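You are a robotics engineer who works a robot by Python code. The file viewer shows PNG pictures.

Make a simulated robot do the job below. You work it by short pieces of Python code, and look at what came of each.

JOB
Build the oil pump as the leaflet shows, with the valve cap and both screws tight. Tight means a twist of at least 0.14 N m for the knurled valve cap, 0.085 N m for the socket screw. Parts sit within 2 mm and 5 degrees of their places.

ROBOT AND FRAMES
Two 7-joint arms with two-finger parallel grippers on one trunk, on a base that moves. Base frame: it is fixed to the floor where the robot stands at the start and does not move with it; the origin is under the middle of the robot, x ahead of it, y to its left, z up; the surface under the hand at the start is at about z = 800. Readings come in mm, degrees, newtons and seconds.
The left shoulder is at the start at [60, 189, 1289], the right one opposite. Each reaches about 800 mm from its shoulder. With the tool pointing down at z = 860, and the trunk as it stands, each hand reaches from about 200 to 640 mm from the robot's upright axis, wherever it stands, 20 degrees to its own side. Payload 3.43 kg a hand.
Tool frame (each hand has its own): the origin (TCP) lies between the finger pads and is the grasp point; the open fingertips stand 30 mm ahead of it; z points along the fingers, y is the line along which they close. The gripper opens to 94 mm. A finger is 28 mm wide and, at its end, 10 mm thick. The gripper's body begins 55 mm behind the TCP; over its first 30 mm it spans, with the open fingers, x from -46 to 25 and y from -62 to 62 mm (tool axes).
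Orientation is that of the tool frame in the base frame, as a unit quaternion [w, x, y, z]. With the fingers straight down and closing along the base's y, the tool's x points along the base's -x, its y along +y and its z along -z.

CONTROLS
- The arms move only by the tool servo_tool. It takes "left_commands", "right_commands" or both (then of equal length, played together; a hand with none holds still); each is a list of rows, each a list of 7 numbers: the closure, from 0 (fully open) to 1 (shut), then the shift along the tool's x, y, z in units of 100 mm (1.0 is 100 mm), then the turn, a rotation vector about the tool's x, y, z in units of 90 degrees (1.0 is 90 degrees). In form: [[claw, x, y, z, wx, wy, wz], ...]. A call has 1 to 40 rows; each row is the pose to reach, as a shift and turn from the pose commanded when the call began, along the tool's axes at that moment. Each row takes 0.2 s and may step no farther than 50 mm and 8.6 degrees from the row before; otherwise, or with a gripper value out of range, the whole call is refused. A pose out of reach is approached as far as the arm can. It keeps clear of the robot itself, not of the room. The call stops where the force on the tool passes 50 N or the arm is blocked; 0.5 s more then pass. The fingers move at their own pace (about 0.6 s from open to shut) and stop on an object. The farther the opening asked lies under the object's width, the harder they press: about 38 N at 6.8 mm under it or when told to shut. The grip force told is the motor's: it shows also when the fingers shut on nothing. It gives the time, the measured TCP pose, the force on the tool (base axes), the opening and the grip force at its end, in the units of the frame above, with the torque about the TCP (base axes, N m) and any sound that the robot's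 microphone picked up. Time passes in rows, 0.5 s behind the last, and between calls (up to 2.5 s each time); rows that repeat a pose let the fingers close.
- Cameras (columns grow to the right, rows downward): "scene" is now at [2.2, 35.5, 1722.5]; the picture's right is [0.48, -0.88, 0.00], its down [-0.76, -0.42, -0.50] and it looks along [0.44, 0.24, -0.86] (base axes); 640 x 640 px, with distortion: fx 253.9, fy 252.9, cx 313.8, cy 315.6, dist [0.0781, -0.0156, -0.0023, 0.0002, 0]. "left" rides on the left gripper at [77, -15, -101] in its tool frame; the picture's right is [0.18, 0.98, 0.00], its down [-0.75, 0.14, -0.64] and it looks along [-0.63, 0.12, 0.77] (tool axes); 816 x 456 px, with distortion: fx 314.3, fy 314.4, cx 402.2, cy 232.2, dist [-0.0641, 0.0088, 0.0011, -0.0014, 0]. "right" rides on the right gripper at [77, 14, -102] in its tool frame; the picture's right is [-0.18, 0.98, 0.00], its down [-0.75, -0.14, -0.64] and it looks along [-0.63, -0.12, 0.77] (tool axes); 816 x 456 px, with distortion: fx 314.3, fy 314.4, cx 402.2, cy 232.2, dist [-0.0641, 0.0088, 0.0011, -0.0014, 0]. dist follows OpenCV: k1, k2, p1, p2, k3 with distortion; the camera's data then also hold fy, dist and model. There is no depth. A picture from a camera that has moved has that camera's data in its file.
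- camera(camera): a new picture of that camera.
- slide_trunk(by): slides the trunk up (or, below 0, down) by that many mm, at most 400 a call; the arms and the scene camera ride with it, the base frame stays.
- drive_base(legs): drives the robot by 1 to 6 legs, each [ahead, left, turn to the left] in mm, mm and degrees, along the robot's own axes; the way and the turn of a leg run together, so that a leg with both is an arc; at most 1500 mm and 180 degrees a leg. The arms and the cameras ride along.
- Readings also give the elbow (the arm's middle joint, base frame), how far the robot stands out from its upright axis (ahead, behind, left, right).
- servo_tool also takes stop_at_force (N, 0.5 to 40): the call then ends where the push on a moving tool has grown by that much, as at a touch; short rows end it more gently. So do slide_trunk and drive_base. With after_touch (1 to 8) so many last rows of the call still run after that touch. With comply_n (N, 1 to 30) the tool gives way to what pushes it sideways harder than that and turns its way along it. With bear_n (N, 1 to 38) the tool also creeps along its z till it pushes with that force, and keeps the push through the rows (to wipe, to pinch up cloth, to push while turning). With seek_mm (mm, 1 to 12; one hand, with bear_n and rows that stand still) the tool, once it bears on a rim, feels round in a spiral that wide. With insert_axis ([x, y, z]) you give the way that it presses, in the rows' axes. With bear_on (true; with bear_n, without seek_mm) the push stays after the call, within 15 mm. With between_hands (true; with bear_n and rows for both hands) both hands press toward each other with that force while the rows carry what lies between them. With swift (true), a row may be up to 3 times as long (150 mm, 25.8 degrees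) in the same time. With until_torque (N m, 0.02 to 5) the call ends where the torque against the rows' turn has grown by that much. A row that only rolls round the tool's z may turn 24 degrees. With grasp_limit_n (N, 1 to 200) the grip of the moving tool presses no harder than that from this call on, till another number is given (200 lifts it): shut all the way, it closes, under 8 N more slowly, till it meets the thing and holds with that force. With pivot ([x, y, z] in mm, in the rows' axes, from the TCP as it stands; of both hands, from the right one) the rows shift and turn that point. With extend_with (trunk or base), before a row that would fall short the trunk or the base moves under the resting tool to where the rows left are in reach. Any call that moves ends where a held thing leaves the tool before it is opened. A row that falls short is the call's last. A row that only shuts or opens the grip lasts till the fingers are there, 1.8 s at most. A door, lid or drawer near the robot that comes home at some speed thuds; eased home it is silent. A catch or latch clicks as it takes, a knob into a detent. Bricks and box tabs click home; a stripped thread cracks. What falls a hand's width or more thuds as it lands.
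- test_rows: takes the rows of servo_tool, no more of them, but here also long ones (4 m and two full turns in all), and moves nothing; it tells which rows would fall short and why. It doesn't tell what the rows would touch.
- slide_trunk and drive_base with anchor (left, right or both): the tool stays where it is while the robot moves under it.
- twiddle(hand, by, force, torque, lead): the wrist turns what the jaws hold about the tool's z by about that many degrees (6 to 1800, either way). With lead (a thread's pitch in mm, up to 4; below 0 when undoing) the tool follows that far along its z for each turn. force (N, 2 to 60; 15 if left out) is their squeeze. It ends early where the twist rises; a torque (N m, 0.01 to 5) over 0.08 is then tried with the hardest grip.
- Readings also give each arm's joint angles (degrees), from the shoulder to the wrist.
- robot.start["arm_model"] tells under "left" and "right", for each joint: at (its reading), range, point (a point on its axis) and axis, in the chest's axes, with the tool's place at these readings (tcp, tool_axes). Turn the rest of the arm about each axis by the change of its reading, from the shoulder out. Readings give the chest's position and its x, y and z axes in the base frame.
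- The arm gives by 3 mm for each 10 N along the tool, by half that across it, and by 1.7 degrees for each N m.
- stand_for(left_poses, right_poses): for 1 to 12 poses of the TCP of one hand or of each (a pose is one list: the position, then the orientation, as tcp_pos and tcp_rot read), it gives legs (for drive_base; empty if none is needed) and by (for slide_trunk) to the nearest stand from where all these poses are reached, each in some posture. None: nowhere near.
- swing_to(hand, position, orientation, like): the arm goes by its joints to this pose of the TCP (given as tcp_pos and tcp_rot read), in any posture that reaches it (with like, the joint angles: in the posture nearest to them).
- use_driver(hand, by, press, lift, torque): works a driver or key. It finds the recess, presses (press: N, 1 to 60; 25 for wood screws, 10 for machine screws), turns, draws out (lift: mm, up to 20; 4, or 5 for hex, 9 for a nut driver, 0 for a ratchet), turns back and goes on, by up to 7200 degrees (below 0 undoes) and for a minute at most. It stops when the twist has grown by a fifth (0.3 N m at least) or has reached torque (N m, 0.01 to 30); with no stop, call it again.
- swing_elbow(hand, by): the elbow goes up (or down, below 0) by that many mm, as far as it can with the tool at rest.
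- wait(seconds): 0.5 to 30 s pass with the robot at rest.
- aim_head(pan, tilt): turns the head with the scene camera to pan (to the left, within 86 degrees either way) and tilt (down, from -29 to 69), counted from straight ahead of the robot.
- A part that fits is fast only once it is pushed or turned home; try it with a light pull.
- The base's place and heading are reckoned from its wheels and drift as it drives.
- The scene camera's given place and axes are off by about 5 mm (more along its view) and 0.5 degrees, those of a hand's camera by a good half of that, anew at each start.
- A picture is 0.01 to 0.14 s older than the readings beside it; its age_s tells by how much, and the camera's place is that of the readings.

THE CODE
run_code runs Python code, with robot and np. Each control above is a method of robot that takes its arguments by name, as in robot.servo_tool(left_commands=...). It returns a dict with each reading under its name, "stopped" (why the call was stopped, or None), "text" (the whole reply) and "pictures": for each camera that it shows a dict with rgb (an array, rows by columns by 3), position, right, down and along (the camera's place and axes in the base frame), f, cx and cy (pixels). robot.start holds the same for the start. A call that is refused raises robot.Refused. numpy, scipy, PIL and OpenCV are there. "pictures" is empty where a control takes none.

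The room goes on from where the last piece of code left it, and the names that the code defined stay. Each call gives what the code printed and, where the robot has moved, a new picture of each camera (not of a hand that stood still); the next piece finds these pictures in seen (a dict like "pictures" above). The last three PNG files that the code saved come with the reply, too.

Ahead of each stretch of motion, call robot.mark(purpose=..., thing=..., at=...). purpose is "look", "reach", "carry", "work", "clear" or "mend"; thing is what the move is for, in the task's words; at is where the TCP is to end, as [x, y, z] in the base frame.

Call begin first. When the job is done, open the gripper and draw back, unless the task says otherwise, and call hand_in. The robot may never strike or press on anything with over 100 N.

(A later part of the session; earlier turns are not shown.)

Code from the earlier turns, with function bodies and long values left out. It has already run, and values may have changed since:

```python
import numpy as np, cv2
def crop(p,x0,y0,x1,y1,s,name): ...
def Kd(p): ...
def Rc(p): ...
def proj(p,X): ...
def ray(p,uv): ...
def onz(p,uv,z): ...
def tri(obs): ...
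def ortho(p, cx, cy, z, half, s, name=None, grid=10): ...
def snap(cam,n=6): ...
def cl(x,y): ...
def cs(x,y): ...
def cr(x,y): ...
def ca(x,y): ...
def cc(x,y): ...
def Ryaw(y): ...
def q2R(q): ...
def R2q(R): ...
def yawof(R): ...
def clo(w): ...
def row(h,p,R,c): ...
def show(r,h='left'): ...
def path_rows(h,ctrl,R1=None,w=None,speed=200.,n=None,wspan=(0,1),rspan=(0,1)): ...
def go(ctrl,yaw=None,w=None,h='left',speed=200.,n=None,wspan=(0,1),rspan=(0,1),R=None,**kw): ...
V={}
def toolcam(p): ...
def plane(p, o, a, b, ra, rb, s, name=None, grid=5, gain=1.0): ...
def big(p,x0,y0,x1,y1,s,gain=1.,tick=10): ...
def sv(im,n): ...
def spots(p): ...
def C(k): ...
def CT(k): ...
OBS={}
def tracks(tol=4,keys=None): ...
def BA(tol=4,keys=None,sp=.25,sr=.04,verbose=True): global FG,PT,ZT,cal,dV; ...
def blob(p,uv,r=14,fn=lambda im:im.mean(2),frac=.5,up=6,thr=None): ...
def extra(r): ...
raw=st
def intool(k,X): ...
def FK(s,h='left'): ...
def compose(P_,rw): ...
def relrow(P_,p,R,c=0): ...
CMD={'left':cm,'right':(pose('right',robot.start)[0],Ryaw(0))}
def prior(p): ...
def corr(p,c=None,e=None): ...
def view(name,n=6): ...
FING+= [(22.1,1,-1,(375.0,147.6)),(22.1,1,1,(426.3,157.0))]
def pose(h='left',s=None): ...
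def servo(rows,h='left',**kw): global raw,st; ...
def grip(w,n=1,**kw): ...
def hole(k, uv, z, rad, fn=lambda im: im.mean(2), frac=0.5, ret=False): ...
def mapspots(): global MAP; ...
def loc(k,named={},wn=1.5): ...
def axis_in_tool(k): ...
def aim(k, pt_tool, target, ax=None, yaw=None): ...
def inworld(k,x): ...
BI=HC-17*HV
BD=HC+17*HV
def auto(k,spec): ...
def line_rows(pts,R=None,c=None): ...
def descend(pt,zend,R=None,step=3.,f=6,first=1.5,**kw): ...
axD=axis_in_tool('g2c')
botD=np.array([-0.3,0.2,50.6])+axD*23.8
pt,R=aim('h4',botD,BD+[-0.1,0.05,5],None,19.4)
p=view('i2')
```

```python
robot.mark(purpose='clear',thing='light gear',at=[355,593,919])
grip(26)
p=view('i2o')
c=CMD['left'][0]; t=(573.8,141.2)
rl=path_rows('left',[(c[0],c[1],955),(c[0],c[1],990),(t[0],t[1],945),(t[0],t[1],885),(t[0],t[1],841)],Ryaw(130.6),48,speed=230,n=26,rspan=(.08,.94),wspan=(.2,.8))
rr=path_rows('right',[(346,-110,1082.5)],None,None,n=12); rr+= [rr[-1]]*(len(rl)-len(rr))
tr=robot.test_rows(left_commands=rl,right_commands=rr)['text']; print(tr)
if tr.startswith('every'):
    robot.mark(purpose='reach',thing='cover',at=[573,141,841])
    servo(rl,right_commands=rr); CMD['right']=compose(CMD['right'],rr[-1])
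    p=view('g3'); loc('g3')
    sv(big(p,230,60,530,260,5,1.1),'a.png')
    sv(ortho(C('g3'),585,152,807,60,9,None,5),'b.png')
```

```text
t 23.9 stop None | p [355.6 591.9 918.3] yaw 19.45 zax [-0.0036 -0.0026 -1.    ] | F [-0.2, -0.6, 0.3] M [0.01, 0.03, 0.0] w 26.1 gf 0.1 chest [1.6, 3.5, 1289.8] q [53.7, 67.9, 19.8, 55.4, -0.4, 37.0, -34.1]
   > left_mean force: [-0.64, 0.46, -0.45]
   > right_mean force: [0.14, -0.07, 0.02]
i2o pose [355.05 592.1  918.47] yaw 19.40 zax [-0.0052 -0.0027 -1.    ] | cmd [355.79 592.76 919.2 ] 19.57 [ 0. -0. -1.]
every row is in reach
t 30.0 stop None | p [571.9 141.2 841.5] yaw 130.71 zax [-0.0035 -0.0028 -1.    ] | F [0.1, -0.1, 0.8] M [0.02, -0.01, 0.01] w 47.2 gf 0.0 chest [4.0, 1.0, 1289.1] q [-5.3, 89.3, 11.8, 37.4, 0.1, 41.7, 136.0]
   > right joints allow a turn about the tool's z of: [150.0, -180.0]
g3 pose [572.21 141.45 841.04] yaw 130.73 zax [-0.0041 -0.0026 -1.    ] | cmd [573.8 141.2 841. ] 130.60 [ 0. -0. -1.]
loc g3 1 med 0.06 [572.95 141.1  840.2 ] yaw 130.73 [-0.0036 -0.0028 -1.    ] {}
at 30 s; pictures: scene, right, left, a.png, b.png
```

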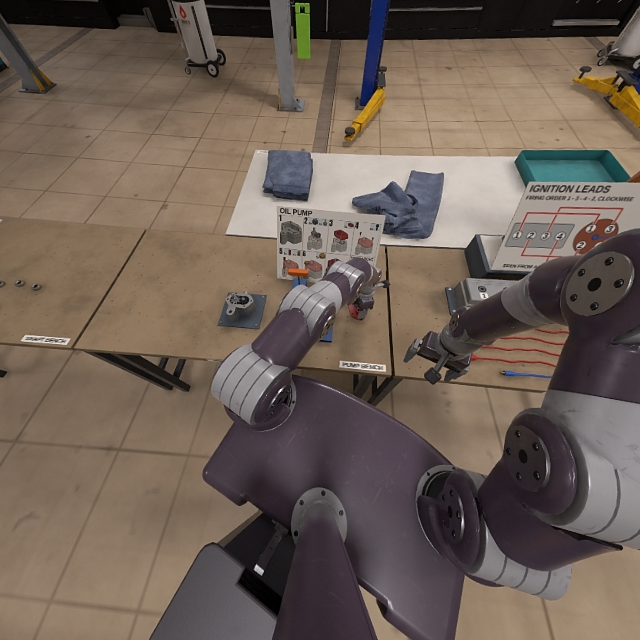

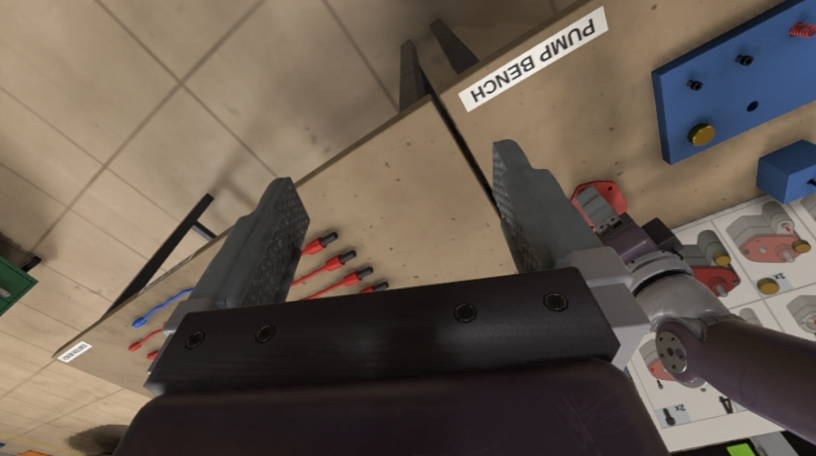

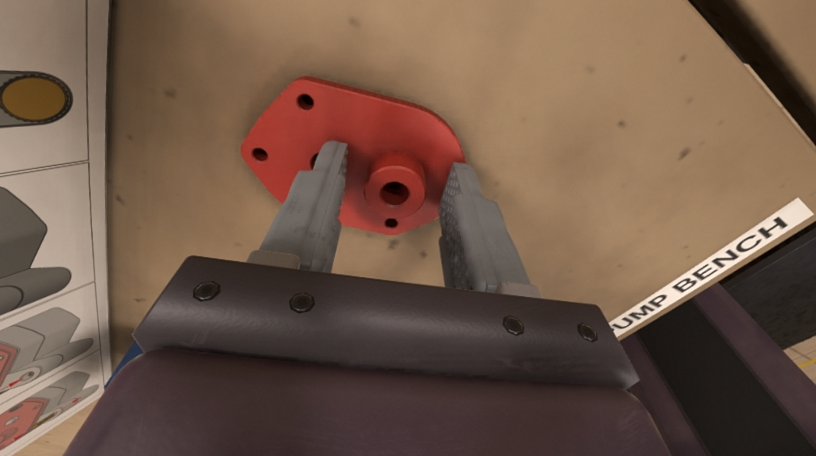

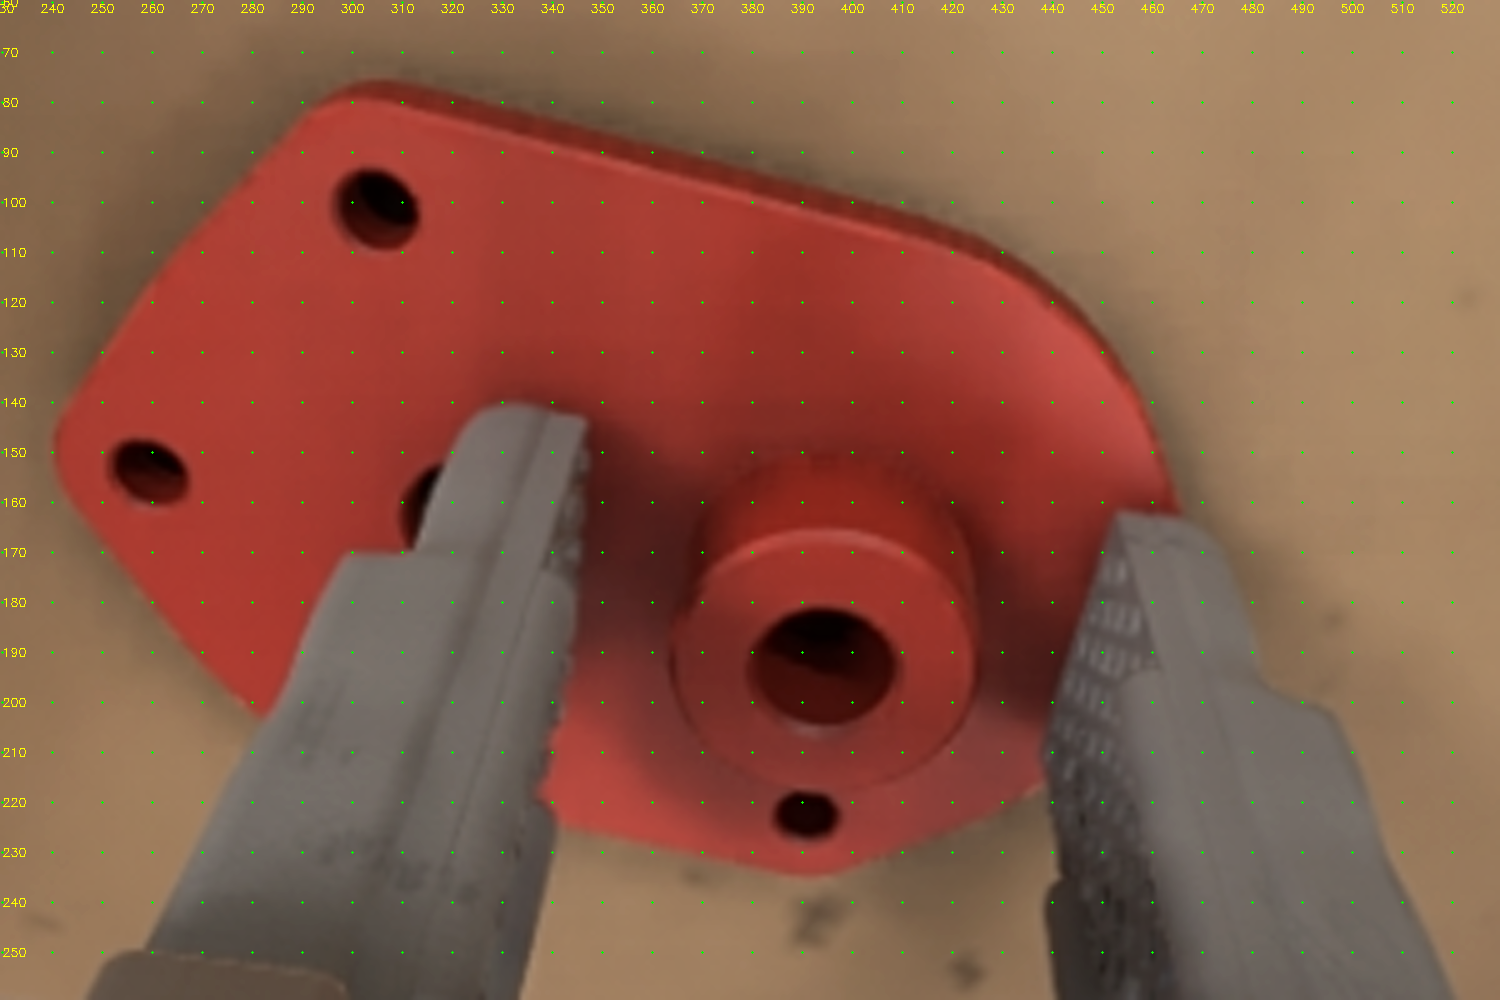

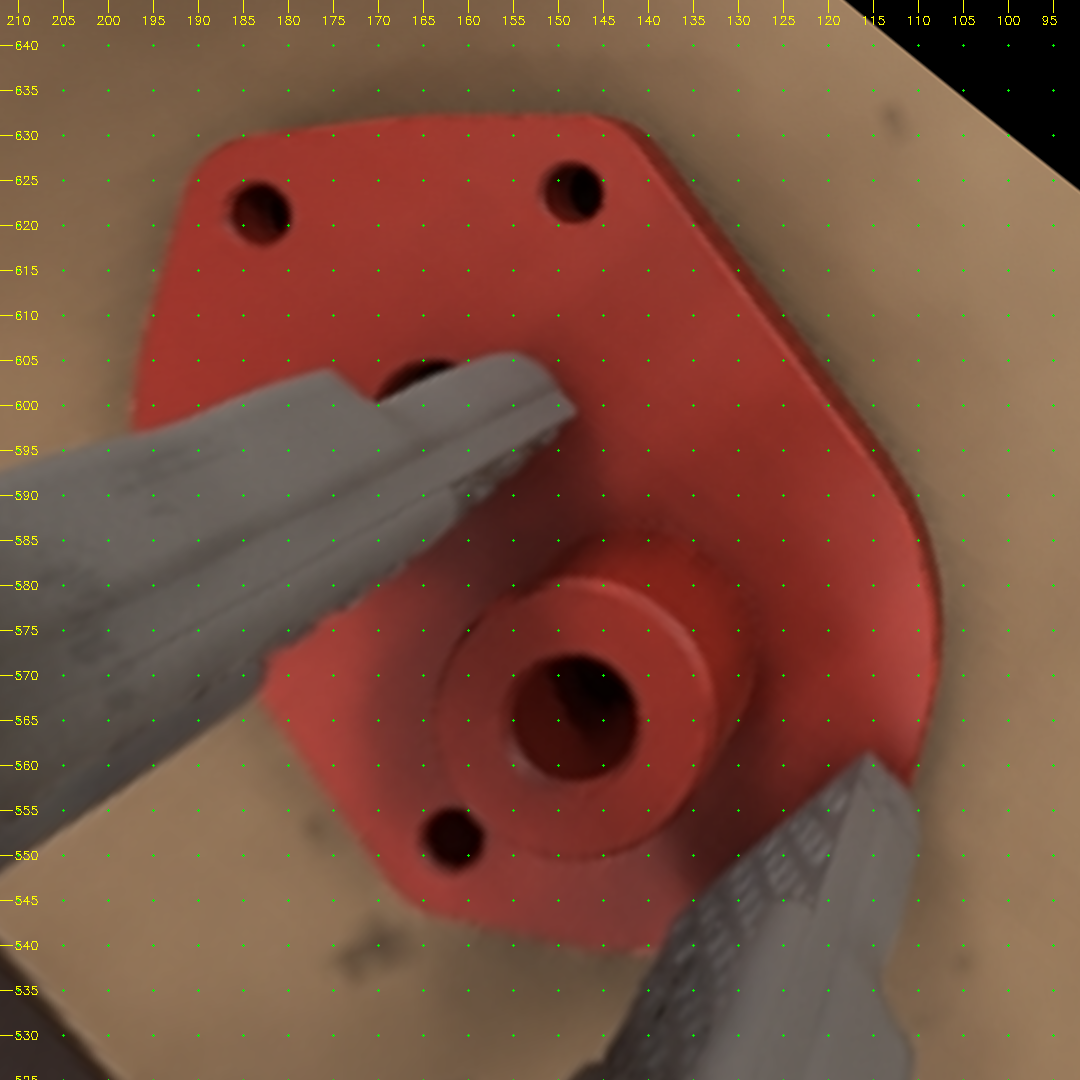

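```python
import time, io, contextlib
red=lambda im: im[...,0]
with contextlib.redirect_stdout(io.StringIO()):
    for n,X,rad,ks in [('cA',(623.7,148.3,807),5.5,['g2','g3']),('cB',(552,161.8,807),5,['g2','g3','h1','g1']),('cL',(550.3,122.1,807),5.5,['g2','h1','g1']),('cBoss',(573,141.3,821),9.5,['g2','g3','h1','g1'])]:
        OBS[n]={k:hole(k,proj(C(k),X),X[2],rad,red,frac=.4) for k in ks}
FING+=[(47.2,1,-1,(347.2,142.6)),(47.2,1,1,(453.0,161.6))]
t0=time.time()
BA(3,keys=['L0','h1','g1','h2','h3','i1','g2','h4','i2','g3'],sp=.8,sr=.12); print(time.time()-t0)
mapspots()
for n in('cA','cB','cL','cBoss'): print(n,intool('g3',PT[n]))
print(C('g3')['pt'],C('g3')['Rt'][:,2])
```

```text
cal [-1.97  3.07  0.57 -0.21  0.2  -0.1 ] sd [0.39 0.19 0.72 0.06 0.1  0.08 0.83] ZT 799.62 fing [13.59  0.74 29.98] tracks 48
[[0.3, -0.3], [0.0, 0.5], [-0.0, -0.2], [0.1, 0.1], [0.1, 0.3], [-0.1, -0.3], [0.5, 0.1], [-0.1, 0.3], [0.2, -0.2], [-0.6, 0.5], [0.0, -0.1]]
L0 35 med 0.08 [-0.09  0.7  -0.38 -0.   -0.09  0.04]
h1 28 med 0.12 [-0.19 -0.11  0.61 -0.04  0.1  -0.01]
g1 18 med 0.11 [ 0.31  0.65 -0.44 -0.1   0.01 -0.07]
h2 38 med 0.06 [-0.39 -0.18  0.98  0.02 -0.01  0.05]
h3 24 med 0.07 [ 0.32  0.1   0.17 -0.02  0.02 -0.07]
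i1 16 med 0.06 [-0.36 -0.4  -0.34  0.05  0.02  0.  ]
g2 20 med 0.14 [ 0.48 -0.37  0.23  0.08 -0.04 -0.01]
h4 32 med 0.08 [-0.13 -0.22  0.29 -0.04  0.02 -0.06]
i2 25 med 0.07 [-0.25 -0.04 -0.54  0.08 -0.01 -0.02]
g3 8 med 0.11 [ 0.31 -0.   -0.41 -0.05 -0.02  0.05]
idler0 [449.84 311.86 854.19] {'L0': [-0.0, 0.3], 'h1': [-0.1, -0.1], 'g1': [0.1, 0.0]}
boltA [446.72 535.87 812.38] {'L0': [-0.0, 0.0], 'h1': [-0.1, -0.0], 'g1': [0.0, 0.1], 'h2': [0.0, -0.1]}
drive0 [420.65 380.68 885.36] {'L0': [-0.0, -0.0], 'h1': [0.2, 0.5], 'h2': [0.1, -0.1], 'g2': [-0.2, -0.3]}
valve [300.02 576.44 868.43] {'L0': [0.1, -0.3], 'h2': [0.0, -0.0], 'h3': [0.0, 0.0], 'i1': [-0.0, 0.0], 'h4': [-0.1, -0.0], 'i2': [0.0, 0.1]}
scrR [379.69 534.83 868.85] {'L0': [0.1, 0.1], 'h2': [-0.0, 0.1], 'h3': [0.0, 0.0], 'i1': [0.1, -0.1], 'h4': [-0.1, 0.2], 'i2': [-0.0, -0.2]}
scrL [342.97 621.58 868.72] {'L0': [0.2, -0.1], 'h2': [0.1, -0.1], 'h3': [-0.1, 0.1], 'i1': [-0.1, 0.0], 'h4': [-0.0, -0.0], 'i2': [0.0, 0.0]}
boreI [367.67 562.25 845.12] {'L0': [0.1, -0.4], 'h2': [-0.1, 0.2]}
boreD [355.16 594.15 844.08] {'L0': [-0.0, 0.1], 'h2': [0.0, -0.0]}
boltB [391.06 669.43 810.06] {'L0': [0.1, 0.3], 'h2': [0.0, -0.2]}
dowA [345.56 543.48 875.88] {'h2': [-0.1, 0.0], 'h3': [0.1, -0.1], 'h4': [0.1, 0.1], 'i2': [-0.1, -0.0]}
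idler1 [366.85 562.27 884.05] {'h4': [0.0, 0.0], 'i2': [-0.0, -0.0]}
cA [623.24 148.66 807.31] {'g2': [0.1, 0.1], 'g3': [0.0, -0.0]}
cB [551.46 162.17 807.26] {'h1': [0.0, -0.0], 'g1': [-0.3, -0.1], 'g2': [-0.1, -0.1], 'g3': [-0.4, -0.0]}
cL [549.79 122.61 807.23] {'h1': [0.1, 0.1], 'g1': [-0.1, -0.1], 'g2': [0.0, 0.0]}
cBoss [572.57 142.1  823.04] {'h1': [-0.2, -0.0], 'g1': [-0.1, -0.1], 'g2': [0.2, 0.1], 'g3': [-0.0, 0.0]}
4.396637916564941
map 50
cA [ 27.66 -43.28  33.1 ]
cB [-29.46   2.24  33.38]
cL [-0.59 29.35 33.54]
cBoss [-0.47 -0.55 17.58]
[572.52721271 141.44371519 840.62379933] [-0.00372331 -0.00342334 -0.99998721]
at 30 s; pictures: none, as the robot has not moved
```

```python
grip(0)
p=view('g3c')
if 23<raw['left_grip_width']<30:
    robot.mark(purpose='carry',thing='cover',at=[354.6,593.8,910])
    c=CMD['left'][0]; t=(355.6,593.0)
    go([(c[0],c[1],900),(540,200,1000),(t[0],t[1],1005),(t[0],t[1],985),(t[0],t[1],959.5)],yaw=23.1,speed=230,n=26,rspan=(.08,.92))
    p=view('h5'); loc('h5'); auto('h5',{'valve':10})
    sv(big(p,230,10,510,250,5,1.1),'a.png')
    sv(np.hstack([plane(CT(k),(0,0,33.3),(0,1,0),(-1,0,0),(-75,45),(-45,45),6,grid=10) for k in('h5','g3c')]),'b.png')
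```

```text
t 30.8 stop None | p [571.8 141.1 841.3] yaw 130.71 zax [ 0.0027  0.001  -1.    ] | F [-0.8, -0.6, -0.2] M [0.09, -0.04, -0.01] w 27.4 gf 37.6 chest [3.9, 1.1, 1289.1] q [-5.4, 89.0, 12.1, 37.6, -0.1, 41.1, 136.2]
   > left_mean force: [0.08, -0.13, 0.17]
   > right_mean force: [-0.09, 0.25, -0.13]
g3c pose [572.21 141.21 841.62] yaw 130.65 zax [ 2.7e-03  5.0e-04 -1.0e+00] | cmd [573.8 141.2 841. ] 130.60 [ 0. -0. -1.]
t 37.0 stop None | p [354.9 592.3 960.1] yaw 22.96 zax [-3.9e-03 -8.0e-04 -1.0e+00] | F [0.1, 0.6, -2.1] M [0.0, 0.0, 0.02] w 27.4 gf 37.8 chest [1.6, 1.9, 1289.6] q [53.8, 60.7, 21.4, 58.9, -0.3, 39.1, -30.5]
h5 pose [355.05 593.15 960.29] yaw 22.94 zax [-4.4e-03 -6.0e-04 -1.0e+00] | cmd [355.6 593.  959.5] 23.10 [ 0.  0. -1.]
loc h5 22 med 0.09 [354.93 593.16 960.3 ] yaw 22.96 [-5.1e-03 -4.0e-04 -1.0e+00] {}
  hole h5 [299.96 576.55 868.43] dia 12.85
loc h5 23 med 0.08 [354.98 593.08 960.3 ] yaw 22.97 [-5.3e-03 -3.0e-04 -1.0e+00] {'valve': [-0.1, -0.0]}
at 37 s; pictures: scene, left, a.png, b.png
```

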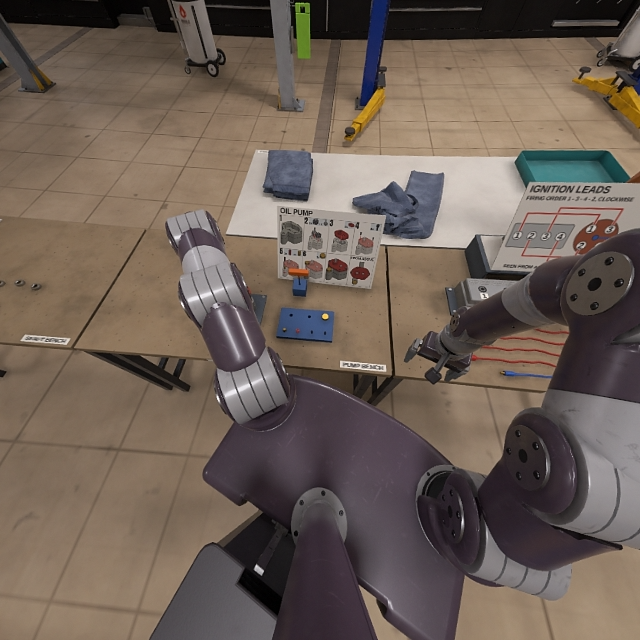

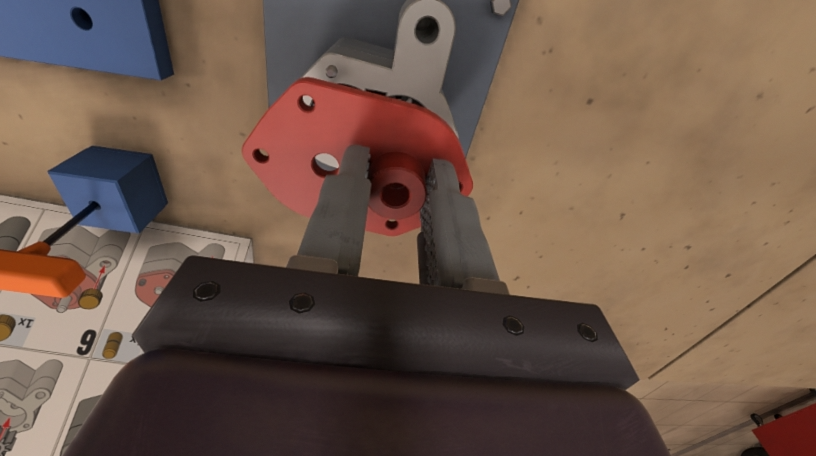

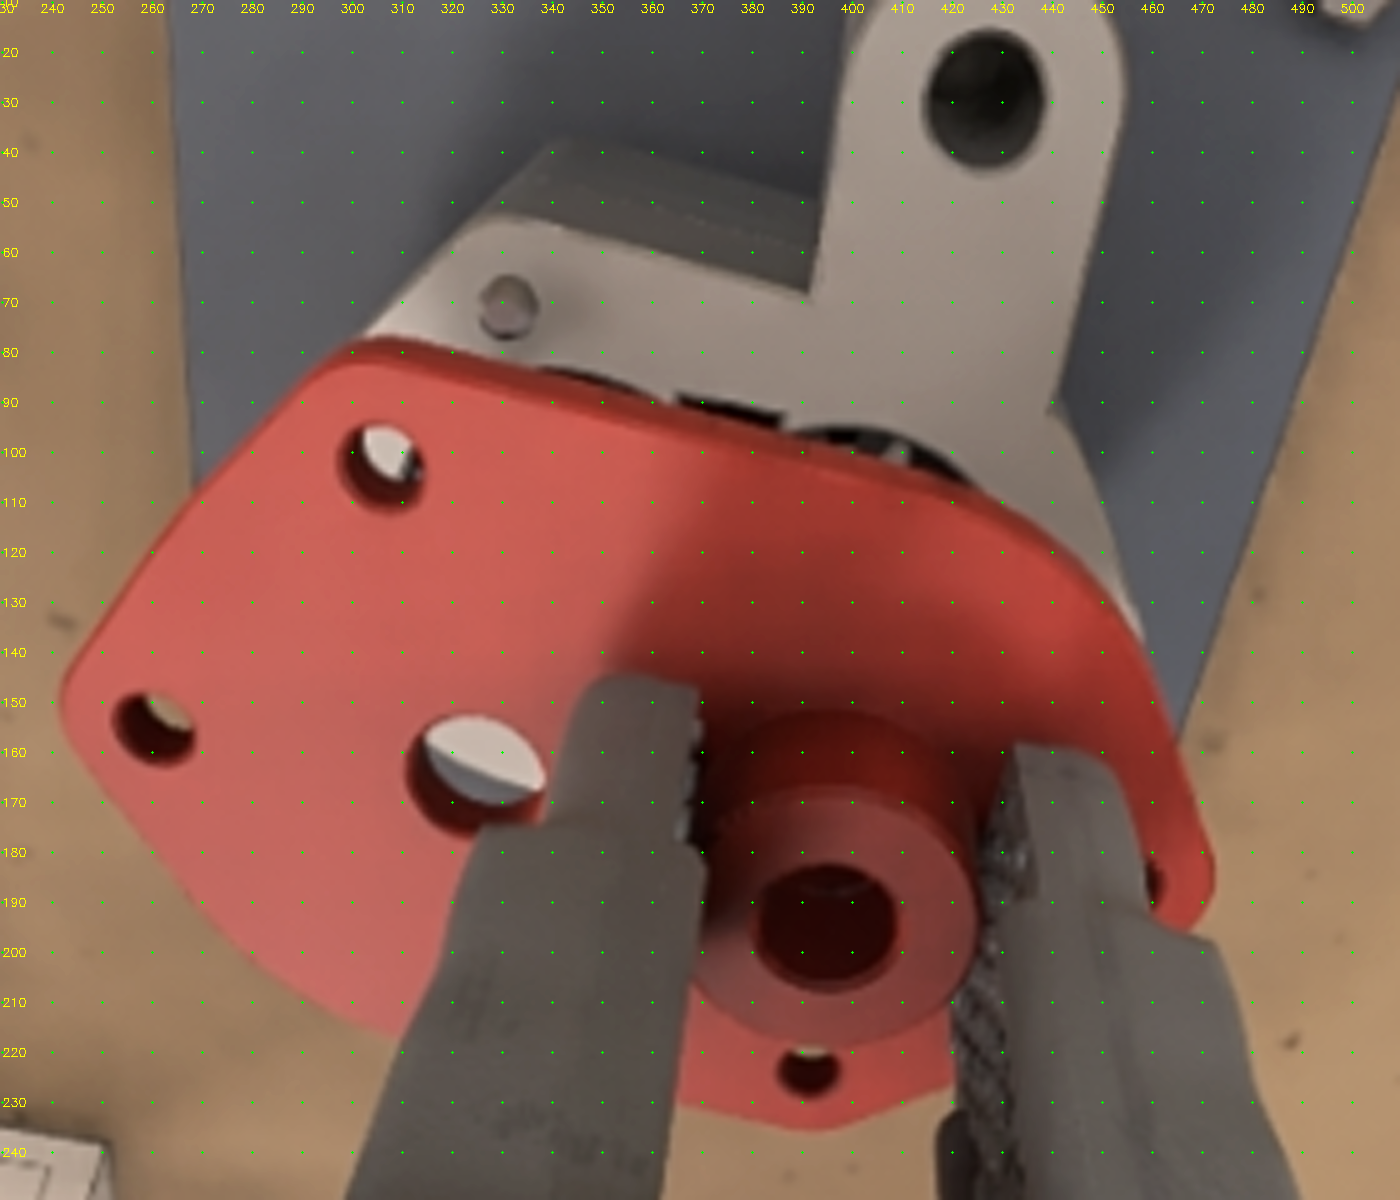

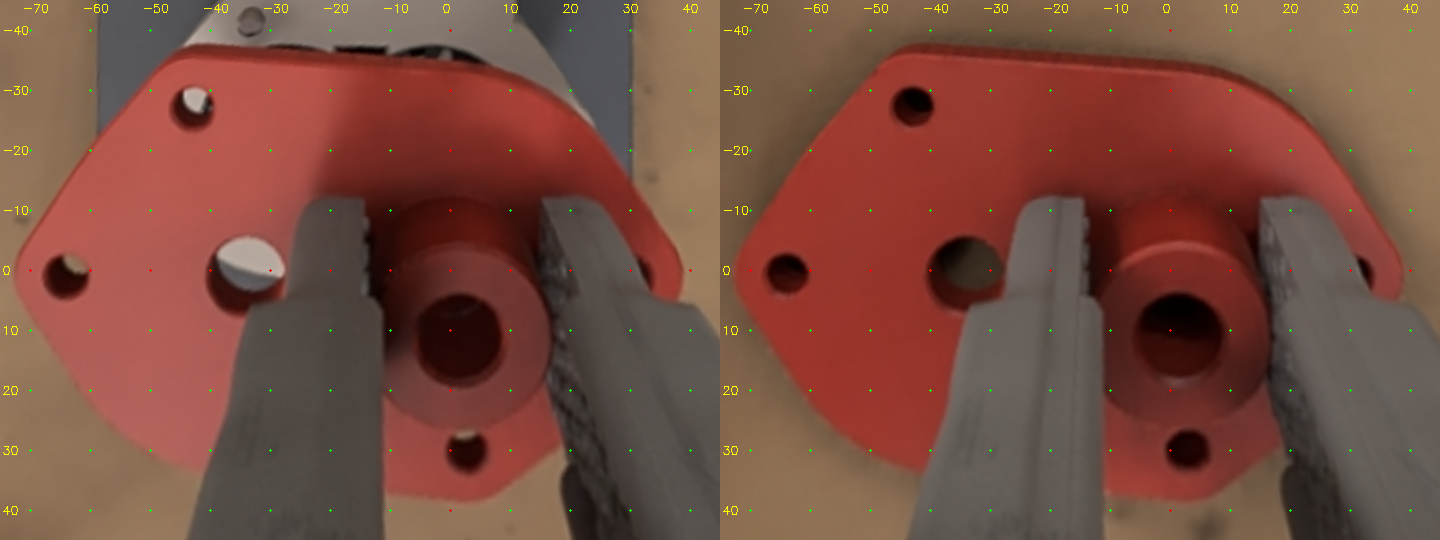

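```python
HC=(PT['scrR']+PT['scrL'])/2; HV=(PT['scrL']-PT['scrR'])*[1,1,0]; HV/=np.linalg.norm(HV); HC[2]=868.8
BI=HC-17*HV; BD=HC+17*HV
cb=np.array([-0.95,-0.05,41.])
print(inworld('h5',cb),BD,'| A',inworld('h5',(27.1,-43,41)),PT['dowA'],'| R',inworld('h5',(-1,-64,41)),PT['scrR'])
pt,R=aim('h5',cb,BD+[0,0,48]); print(pt)
r=descend(pt,906.5,R,step=4,f=7)
p=view('i3'); loc('i3'); auto('i3',{'valve':10})
print(inworld('i3',cb),BD,'| A',inworld('i3',(27.1,-43,41)),PT['dowA'],'| R',inworld('i3',(-1,-64,41)),PT['scrR'])
sv(big(p,220,10,500,250,5,1.1),'a.png')
```

```text
[355.66 593.4  919.3 ] [354.69956619 593.86219087 868.8       ] | A [346.59 542.91 919.36] [345.55862424 543.47867731 875.88018098] | R [380.65 534.54 919.18] [379.68585959 534.83072282 868.85467891]
[354.64321992 593.46505513 957.00392151]
t 40.6 stop stopped in row 14 (left hand): the force on the tool changed by as much as was asked; the commanded pose now lies on the row's line, as far along as the tool got | p [353.4 594.  909.5] yaw 22.96 zax [-2.e-03 -4.e-04 -1.e+00] | F [-0.4, -1.7, 0.8] M [0.02, -0.06, -0.03] w 27.4 gf 37.9 chest [2.3, 2.1, 1288.8] q [54.0, 69.3, 20.4, 53.0, -0.2, 37.3, -30.9]
   > stopped in row 14 (left hand): the force on the tool changed by as much as was asked; the commanded pose now lies on the row's line, as far along as the tool got
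   (commanded place re-read)
i3 pose [353.74 594.25 909.97] yaw 22.97 zax [-0.0028 -0.0017 -1.    ] | cmd [354.64 593.47 909.5 ] 23.10 [ 0.  0. -1.]
loc i3 21 med 0.10 [353.67 593.8  910.7 ] yaw 22.92 [-3.4e-03 -8.0e-04 -1.0e+00] {}
  hole i3 [299.9  576.37 868.43] dia 12.90
loc i3 22 med 0.12 [353.79 593.85 910.73] yaw 22.93 [-0.0041 -0.0011 -1.    ] {'valve': [0.0, 0.1]}
[354.52 594.13 869.73] [354.69956619 593.86219087 868.8       ] | A [345.42 543.65 869.82] [345.55862424 543.47867731 875.88018098] | R [379.48 535.25 869.69] [379.68585959 534.83072282 868.85467891]
at 41 s; pictures: scene, left, a.png
```

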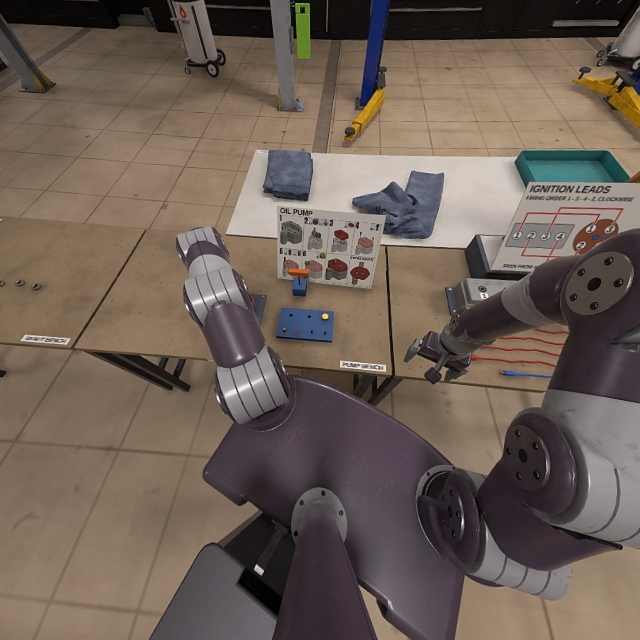

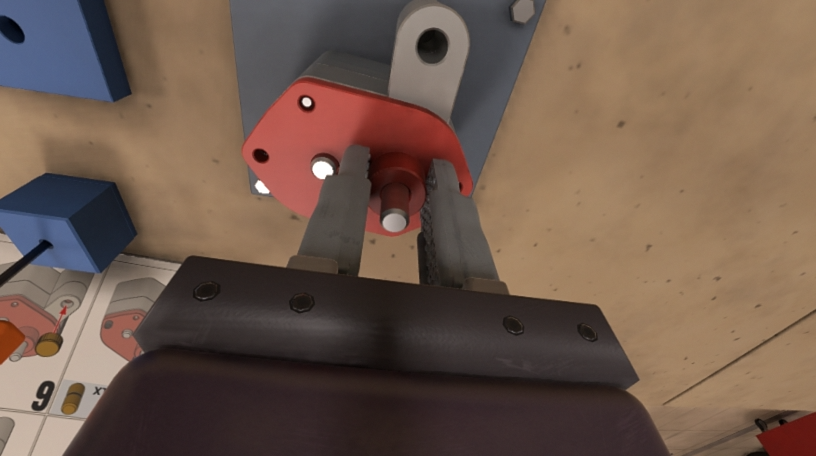

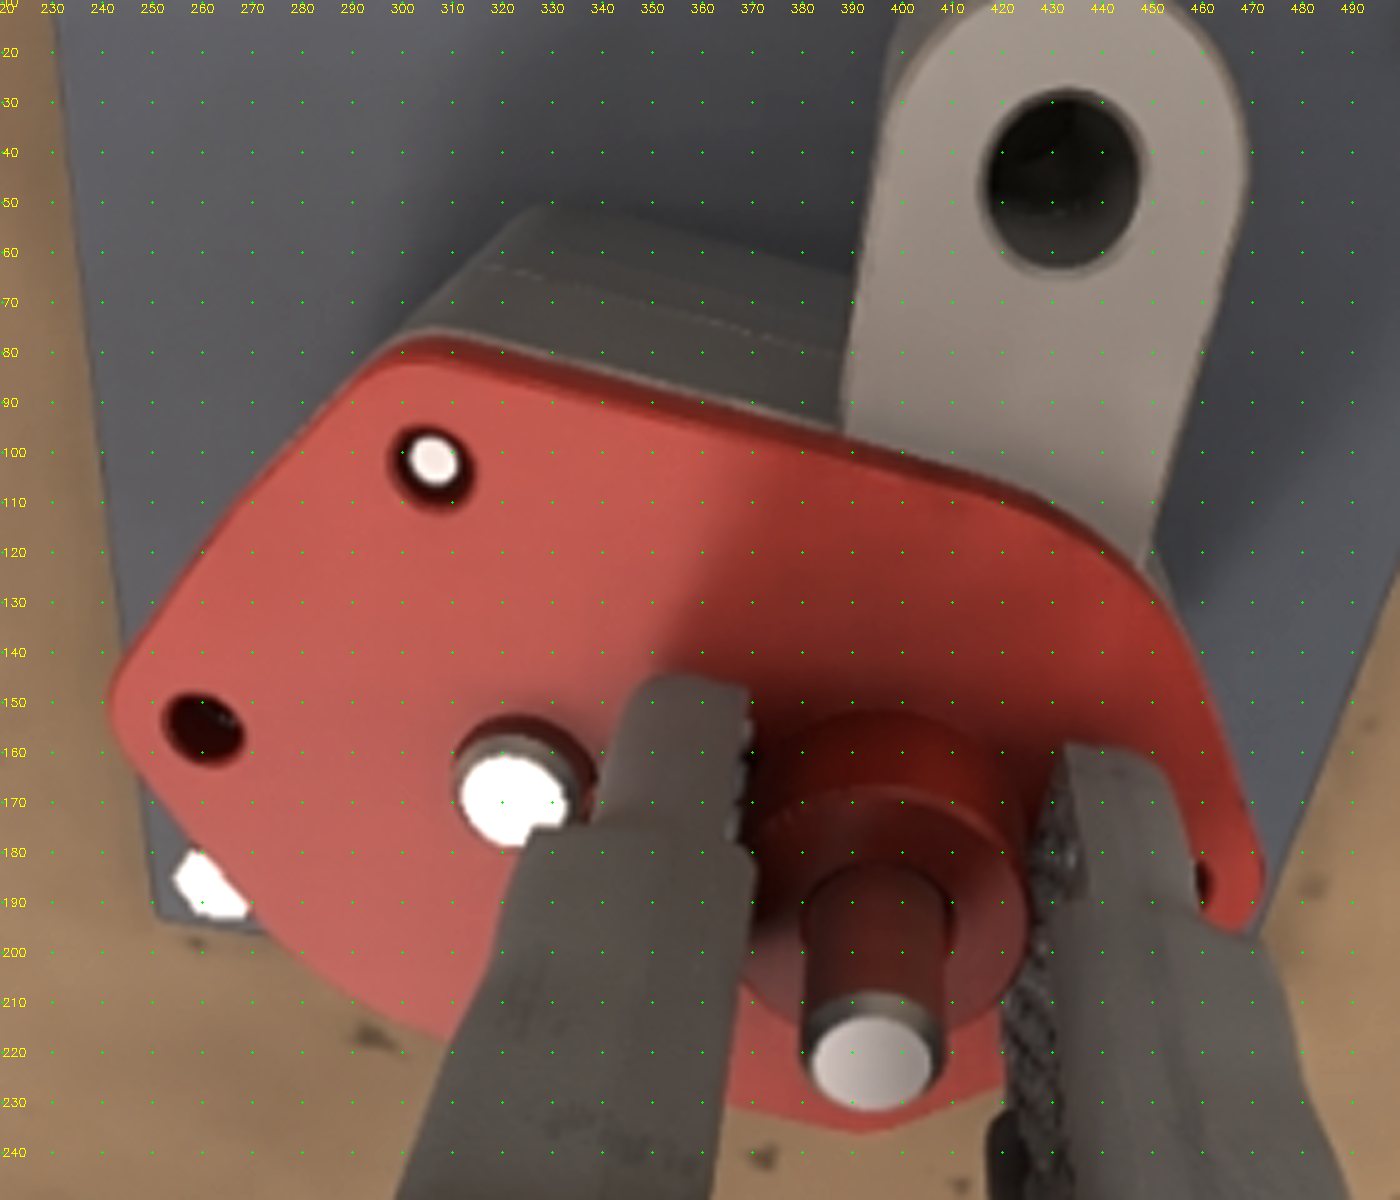

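```python
def og(k,x,y,z,half=12,s=14,gain=2.): return np.clip(ortho(C(k),x,y,z,half,s,None,5)*gain,0,255).astype(np.uint8)
sv(np.vstack([np.hstack([og(k,409,217,831) for k in('g2','h1','g1','L0')]),np.hstack([og(k,389,266,831) for k in('g2','h1','g1','L0')])]),'a.png')
sv(big(V['g2'],60,0,320,110,6,1.8),'b.png')
sv(np.vstack([np.hstack([og(k,478,252,826,20,9,1.) for k in('g2','h1','g1')]),np.hstack([og('g2',367,317,833,20,9,1.),og('L0',367,317,833,20,9,1.),og('L0',347,365,830,20,9,1.)])]),'c.png')
```

```text
at 41 s; pictures: a.png, b.png, c.png
```

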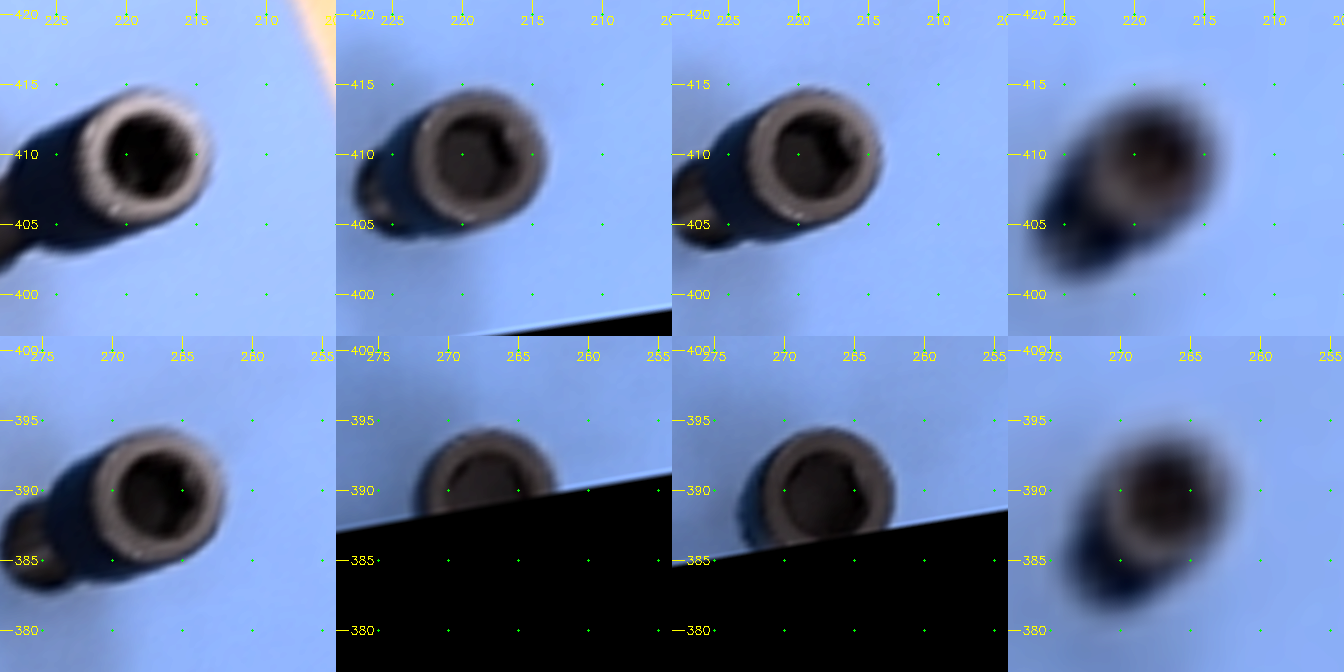

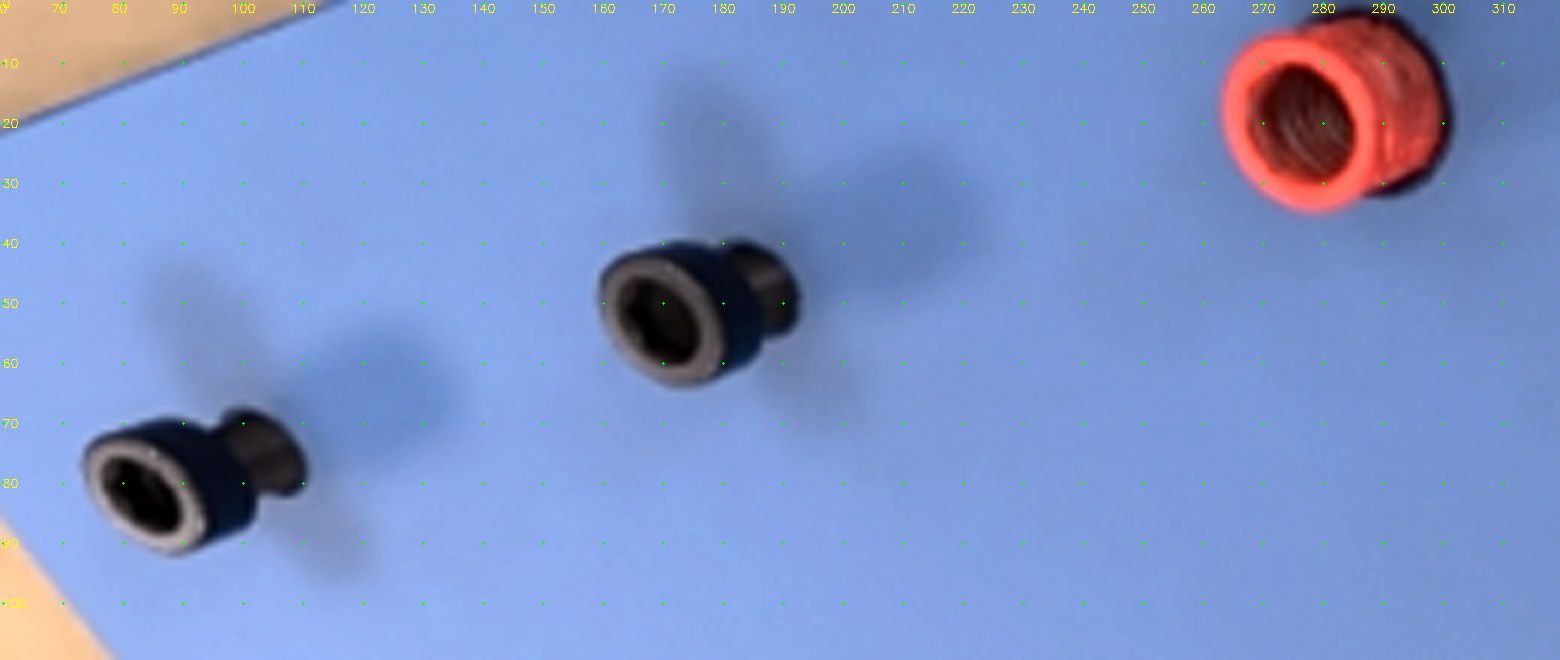

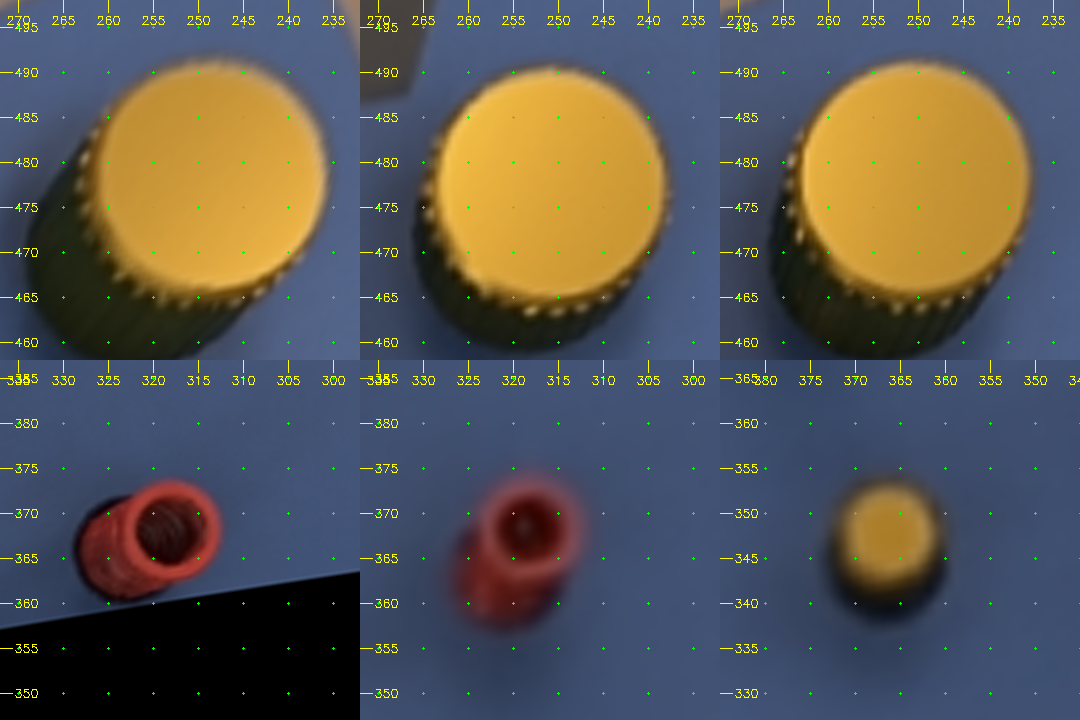

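```python
robot.mark(purpose='clear',thing='cover',at=[354,594,910.5])
grip(33.5)
p=view('i3o'); loc('i3o')
SC1=np.array([389.7,266.8,831.2]); SC2=np.array([409.8,218.7,831.2])
robot.mark(purpose='reach',thing='first socket screw',at=[389.7,266.8,854])
c=CMD['left'][0]; t=(390.9,266.7)
go([(c[0],c[1],945),(c[0],c[1],985),(t[0],t[1],945),(t[0],t[1],890),(t[0],t[1],853.8)],yaw=23,w=22,speed=210,wspan=(.3,.8))
p=view('g4'); loc('g4'); print(intool('g4',SC1))
def tp(k,z,h=15,s=24,gain=1.8): return plane(CT(k),(0,0,z),(0,1,0),(-1,0,0),(-h,h),(-h,h),s,gain=gain)
sv(tp('g4',intool('g4',SC1)[2]),'a.png')
sv(big(V['i3o'],220,10,500,250,5,1.1),'b.png')
```

```text
t 41.4 stop None | p [352.7 591.7 908.8] yaw 22.96 zax [-0.0035 -0.0028 -1.    ] | F [0.8, -0.8, 0.5] M [-0.02, -0.01, 0.01] w 33.3 gf 0.0 chest [2.7, 2.2, 1288.9] q [53.9, 69.1, 20.7, 53.4, -0.2, 37.0, -30.8]
   > left_mean force: [-0.38, 0.1, 0.45]
   > right_mean force: [-0.07, 0.03, 0.21]
i3o pose [353.38 592.64 909.66] yaw 22.94 zax [-0.0043 -0.0031 -1.    ] | cmd [354.64 593.47 909.5 ] 23.10 [ 0.  0. -1.]
loc i3o 21 med 0.10 [353.59 592.46 910.54] yaw 22.91 [-0.0045 -0.0012 -1.    ] {}
t 45.1 stop None | p [389.5 265.5 853.9] yaw 23.07 zax [-0.0035 -0.0028 -1.    ] | F [-0.3, 0.2, 0.3] M [0.01, 0.05, 0.01] w 21.4 gf 0.1 chest [1.7, 0.6, 1289.1] q [13.3, 54.1, 43.4, 78.2, 2.3, 4.4, 7.5]
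g4 pose [388.4  266.62 853.98] yaw 23.07 zax [-0.0041 -0.0041 -1.    ] | cmd [390.9 266.7 853.8] 23.00 [ 0.  0. -1.]
loc g4 8 med 0.18 [388.57 266.5  854.57] yaw 23.10 [-0.005  -0.0039 -1.    ] {}
[-1.29 -0.13 23.36]
at 45 s; pictures: scene, left, a.png, b.png
```

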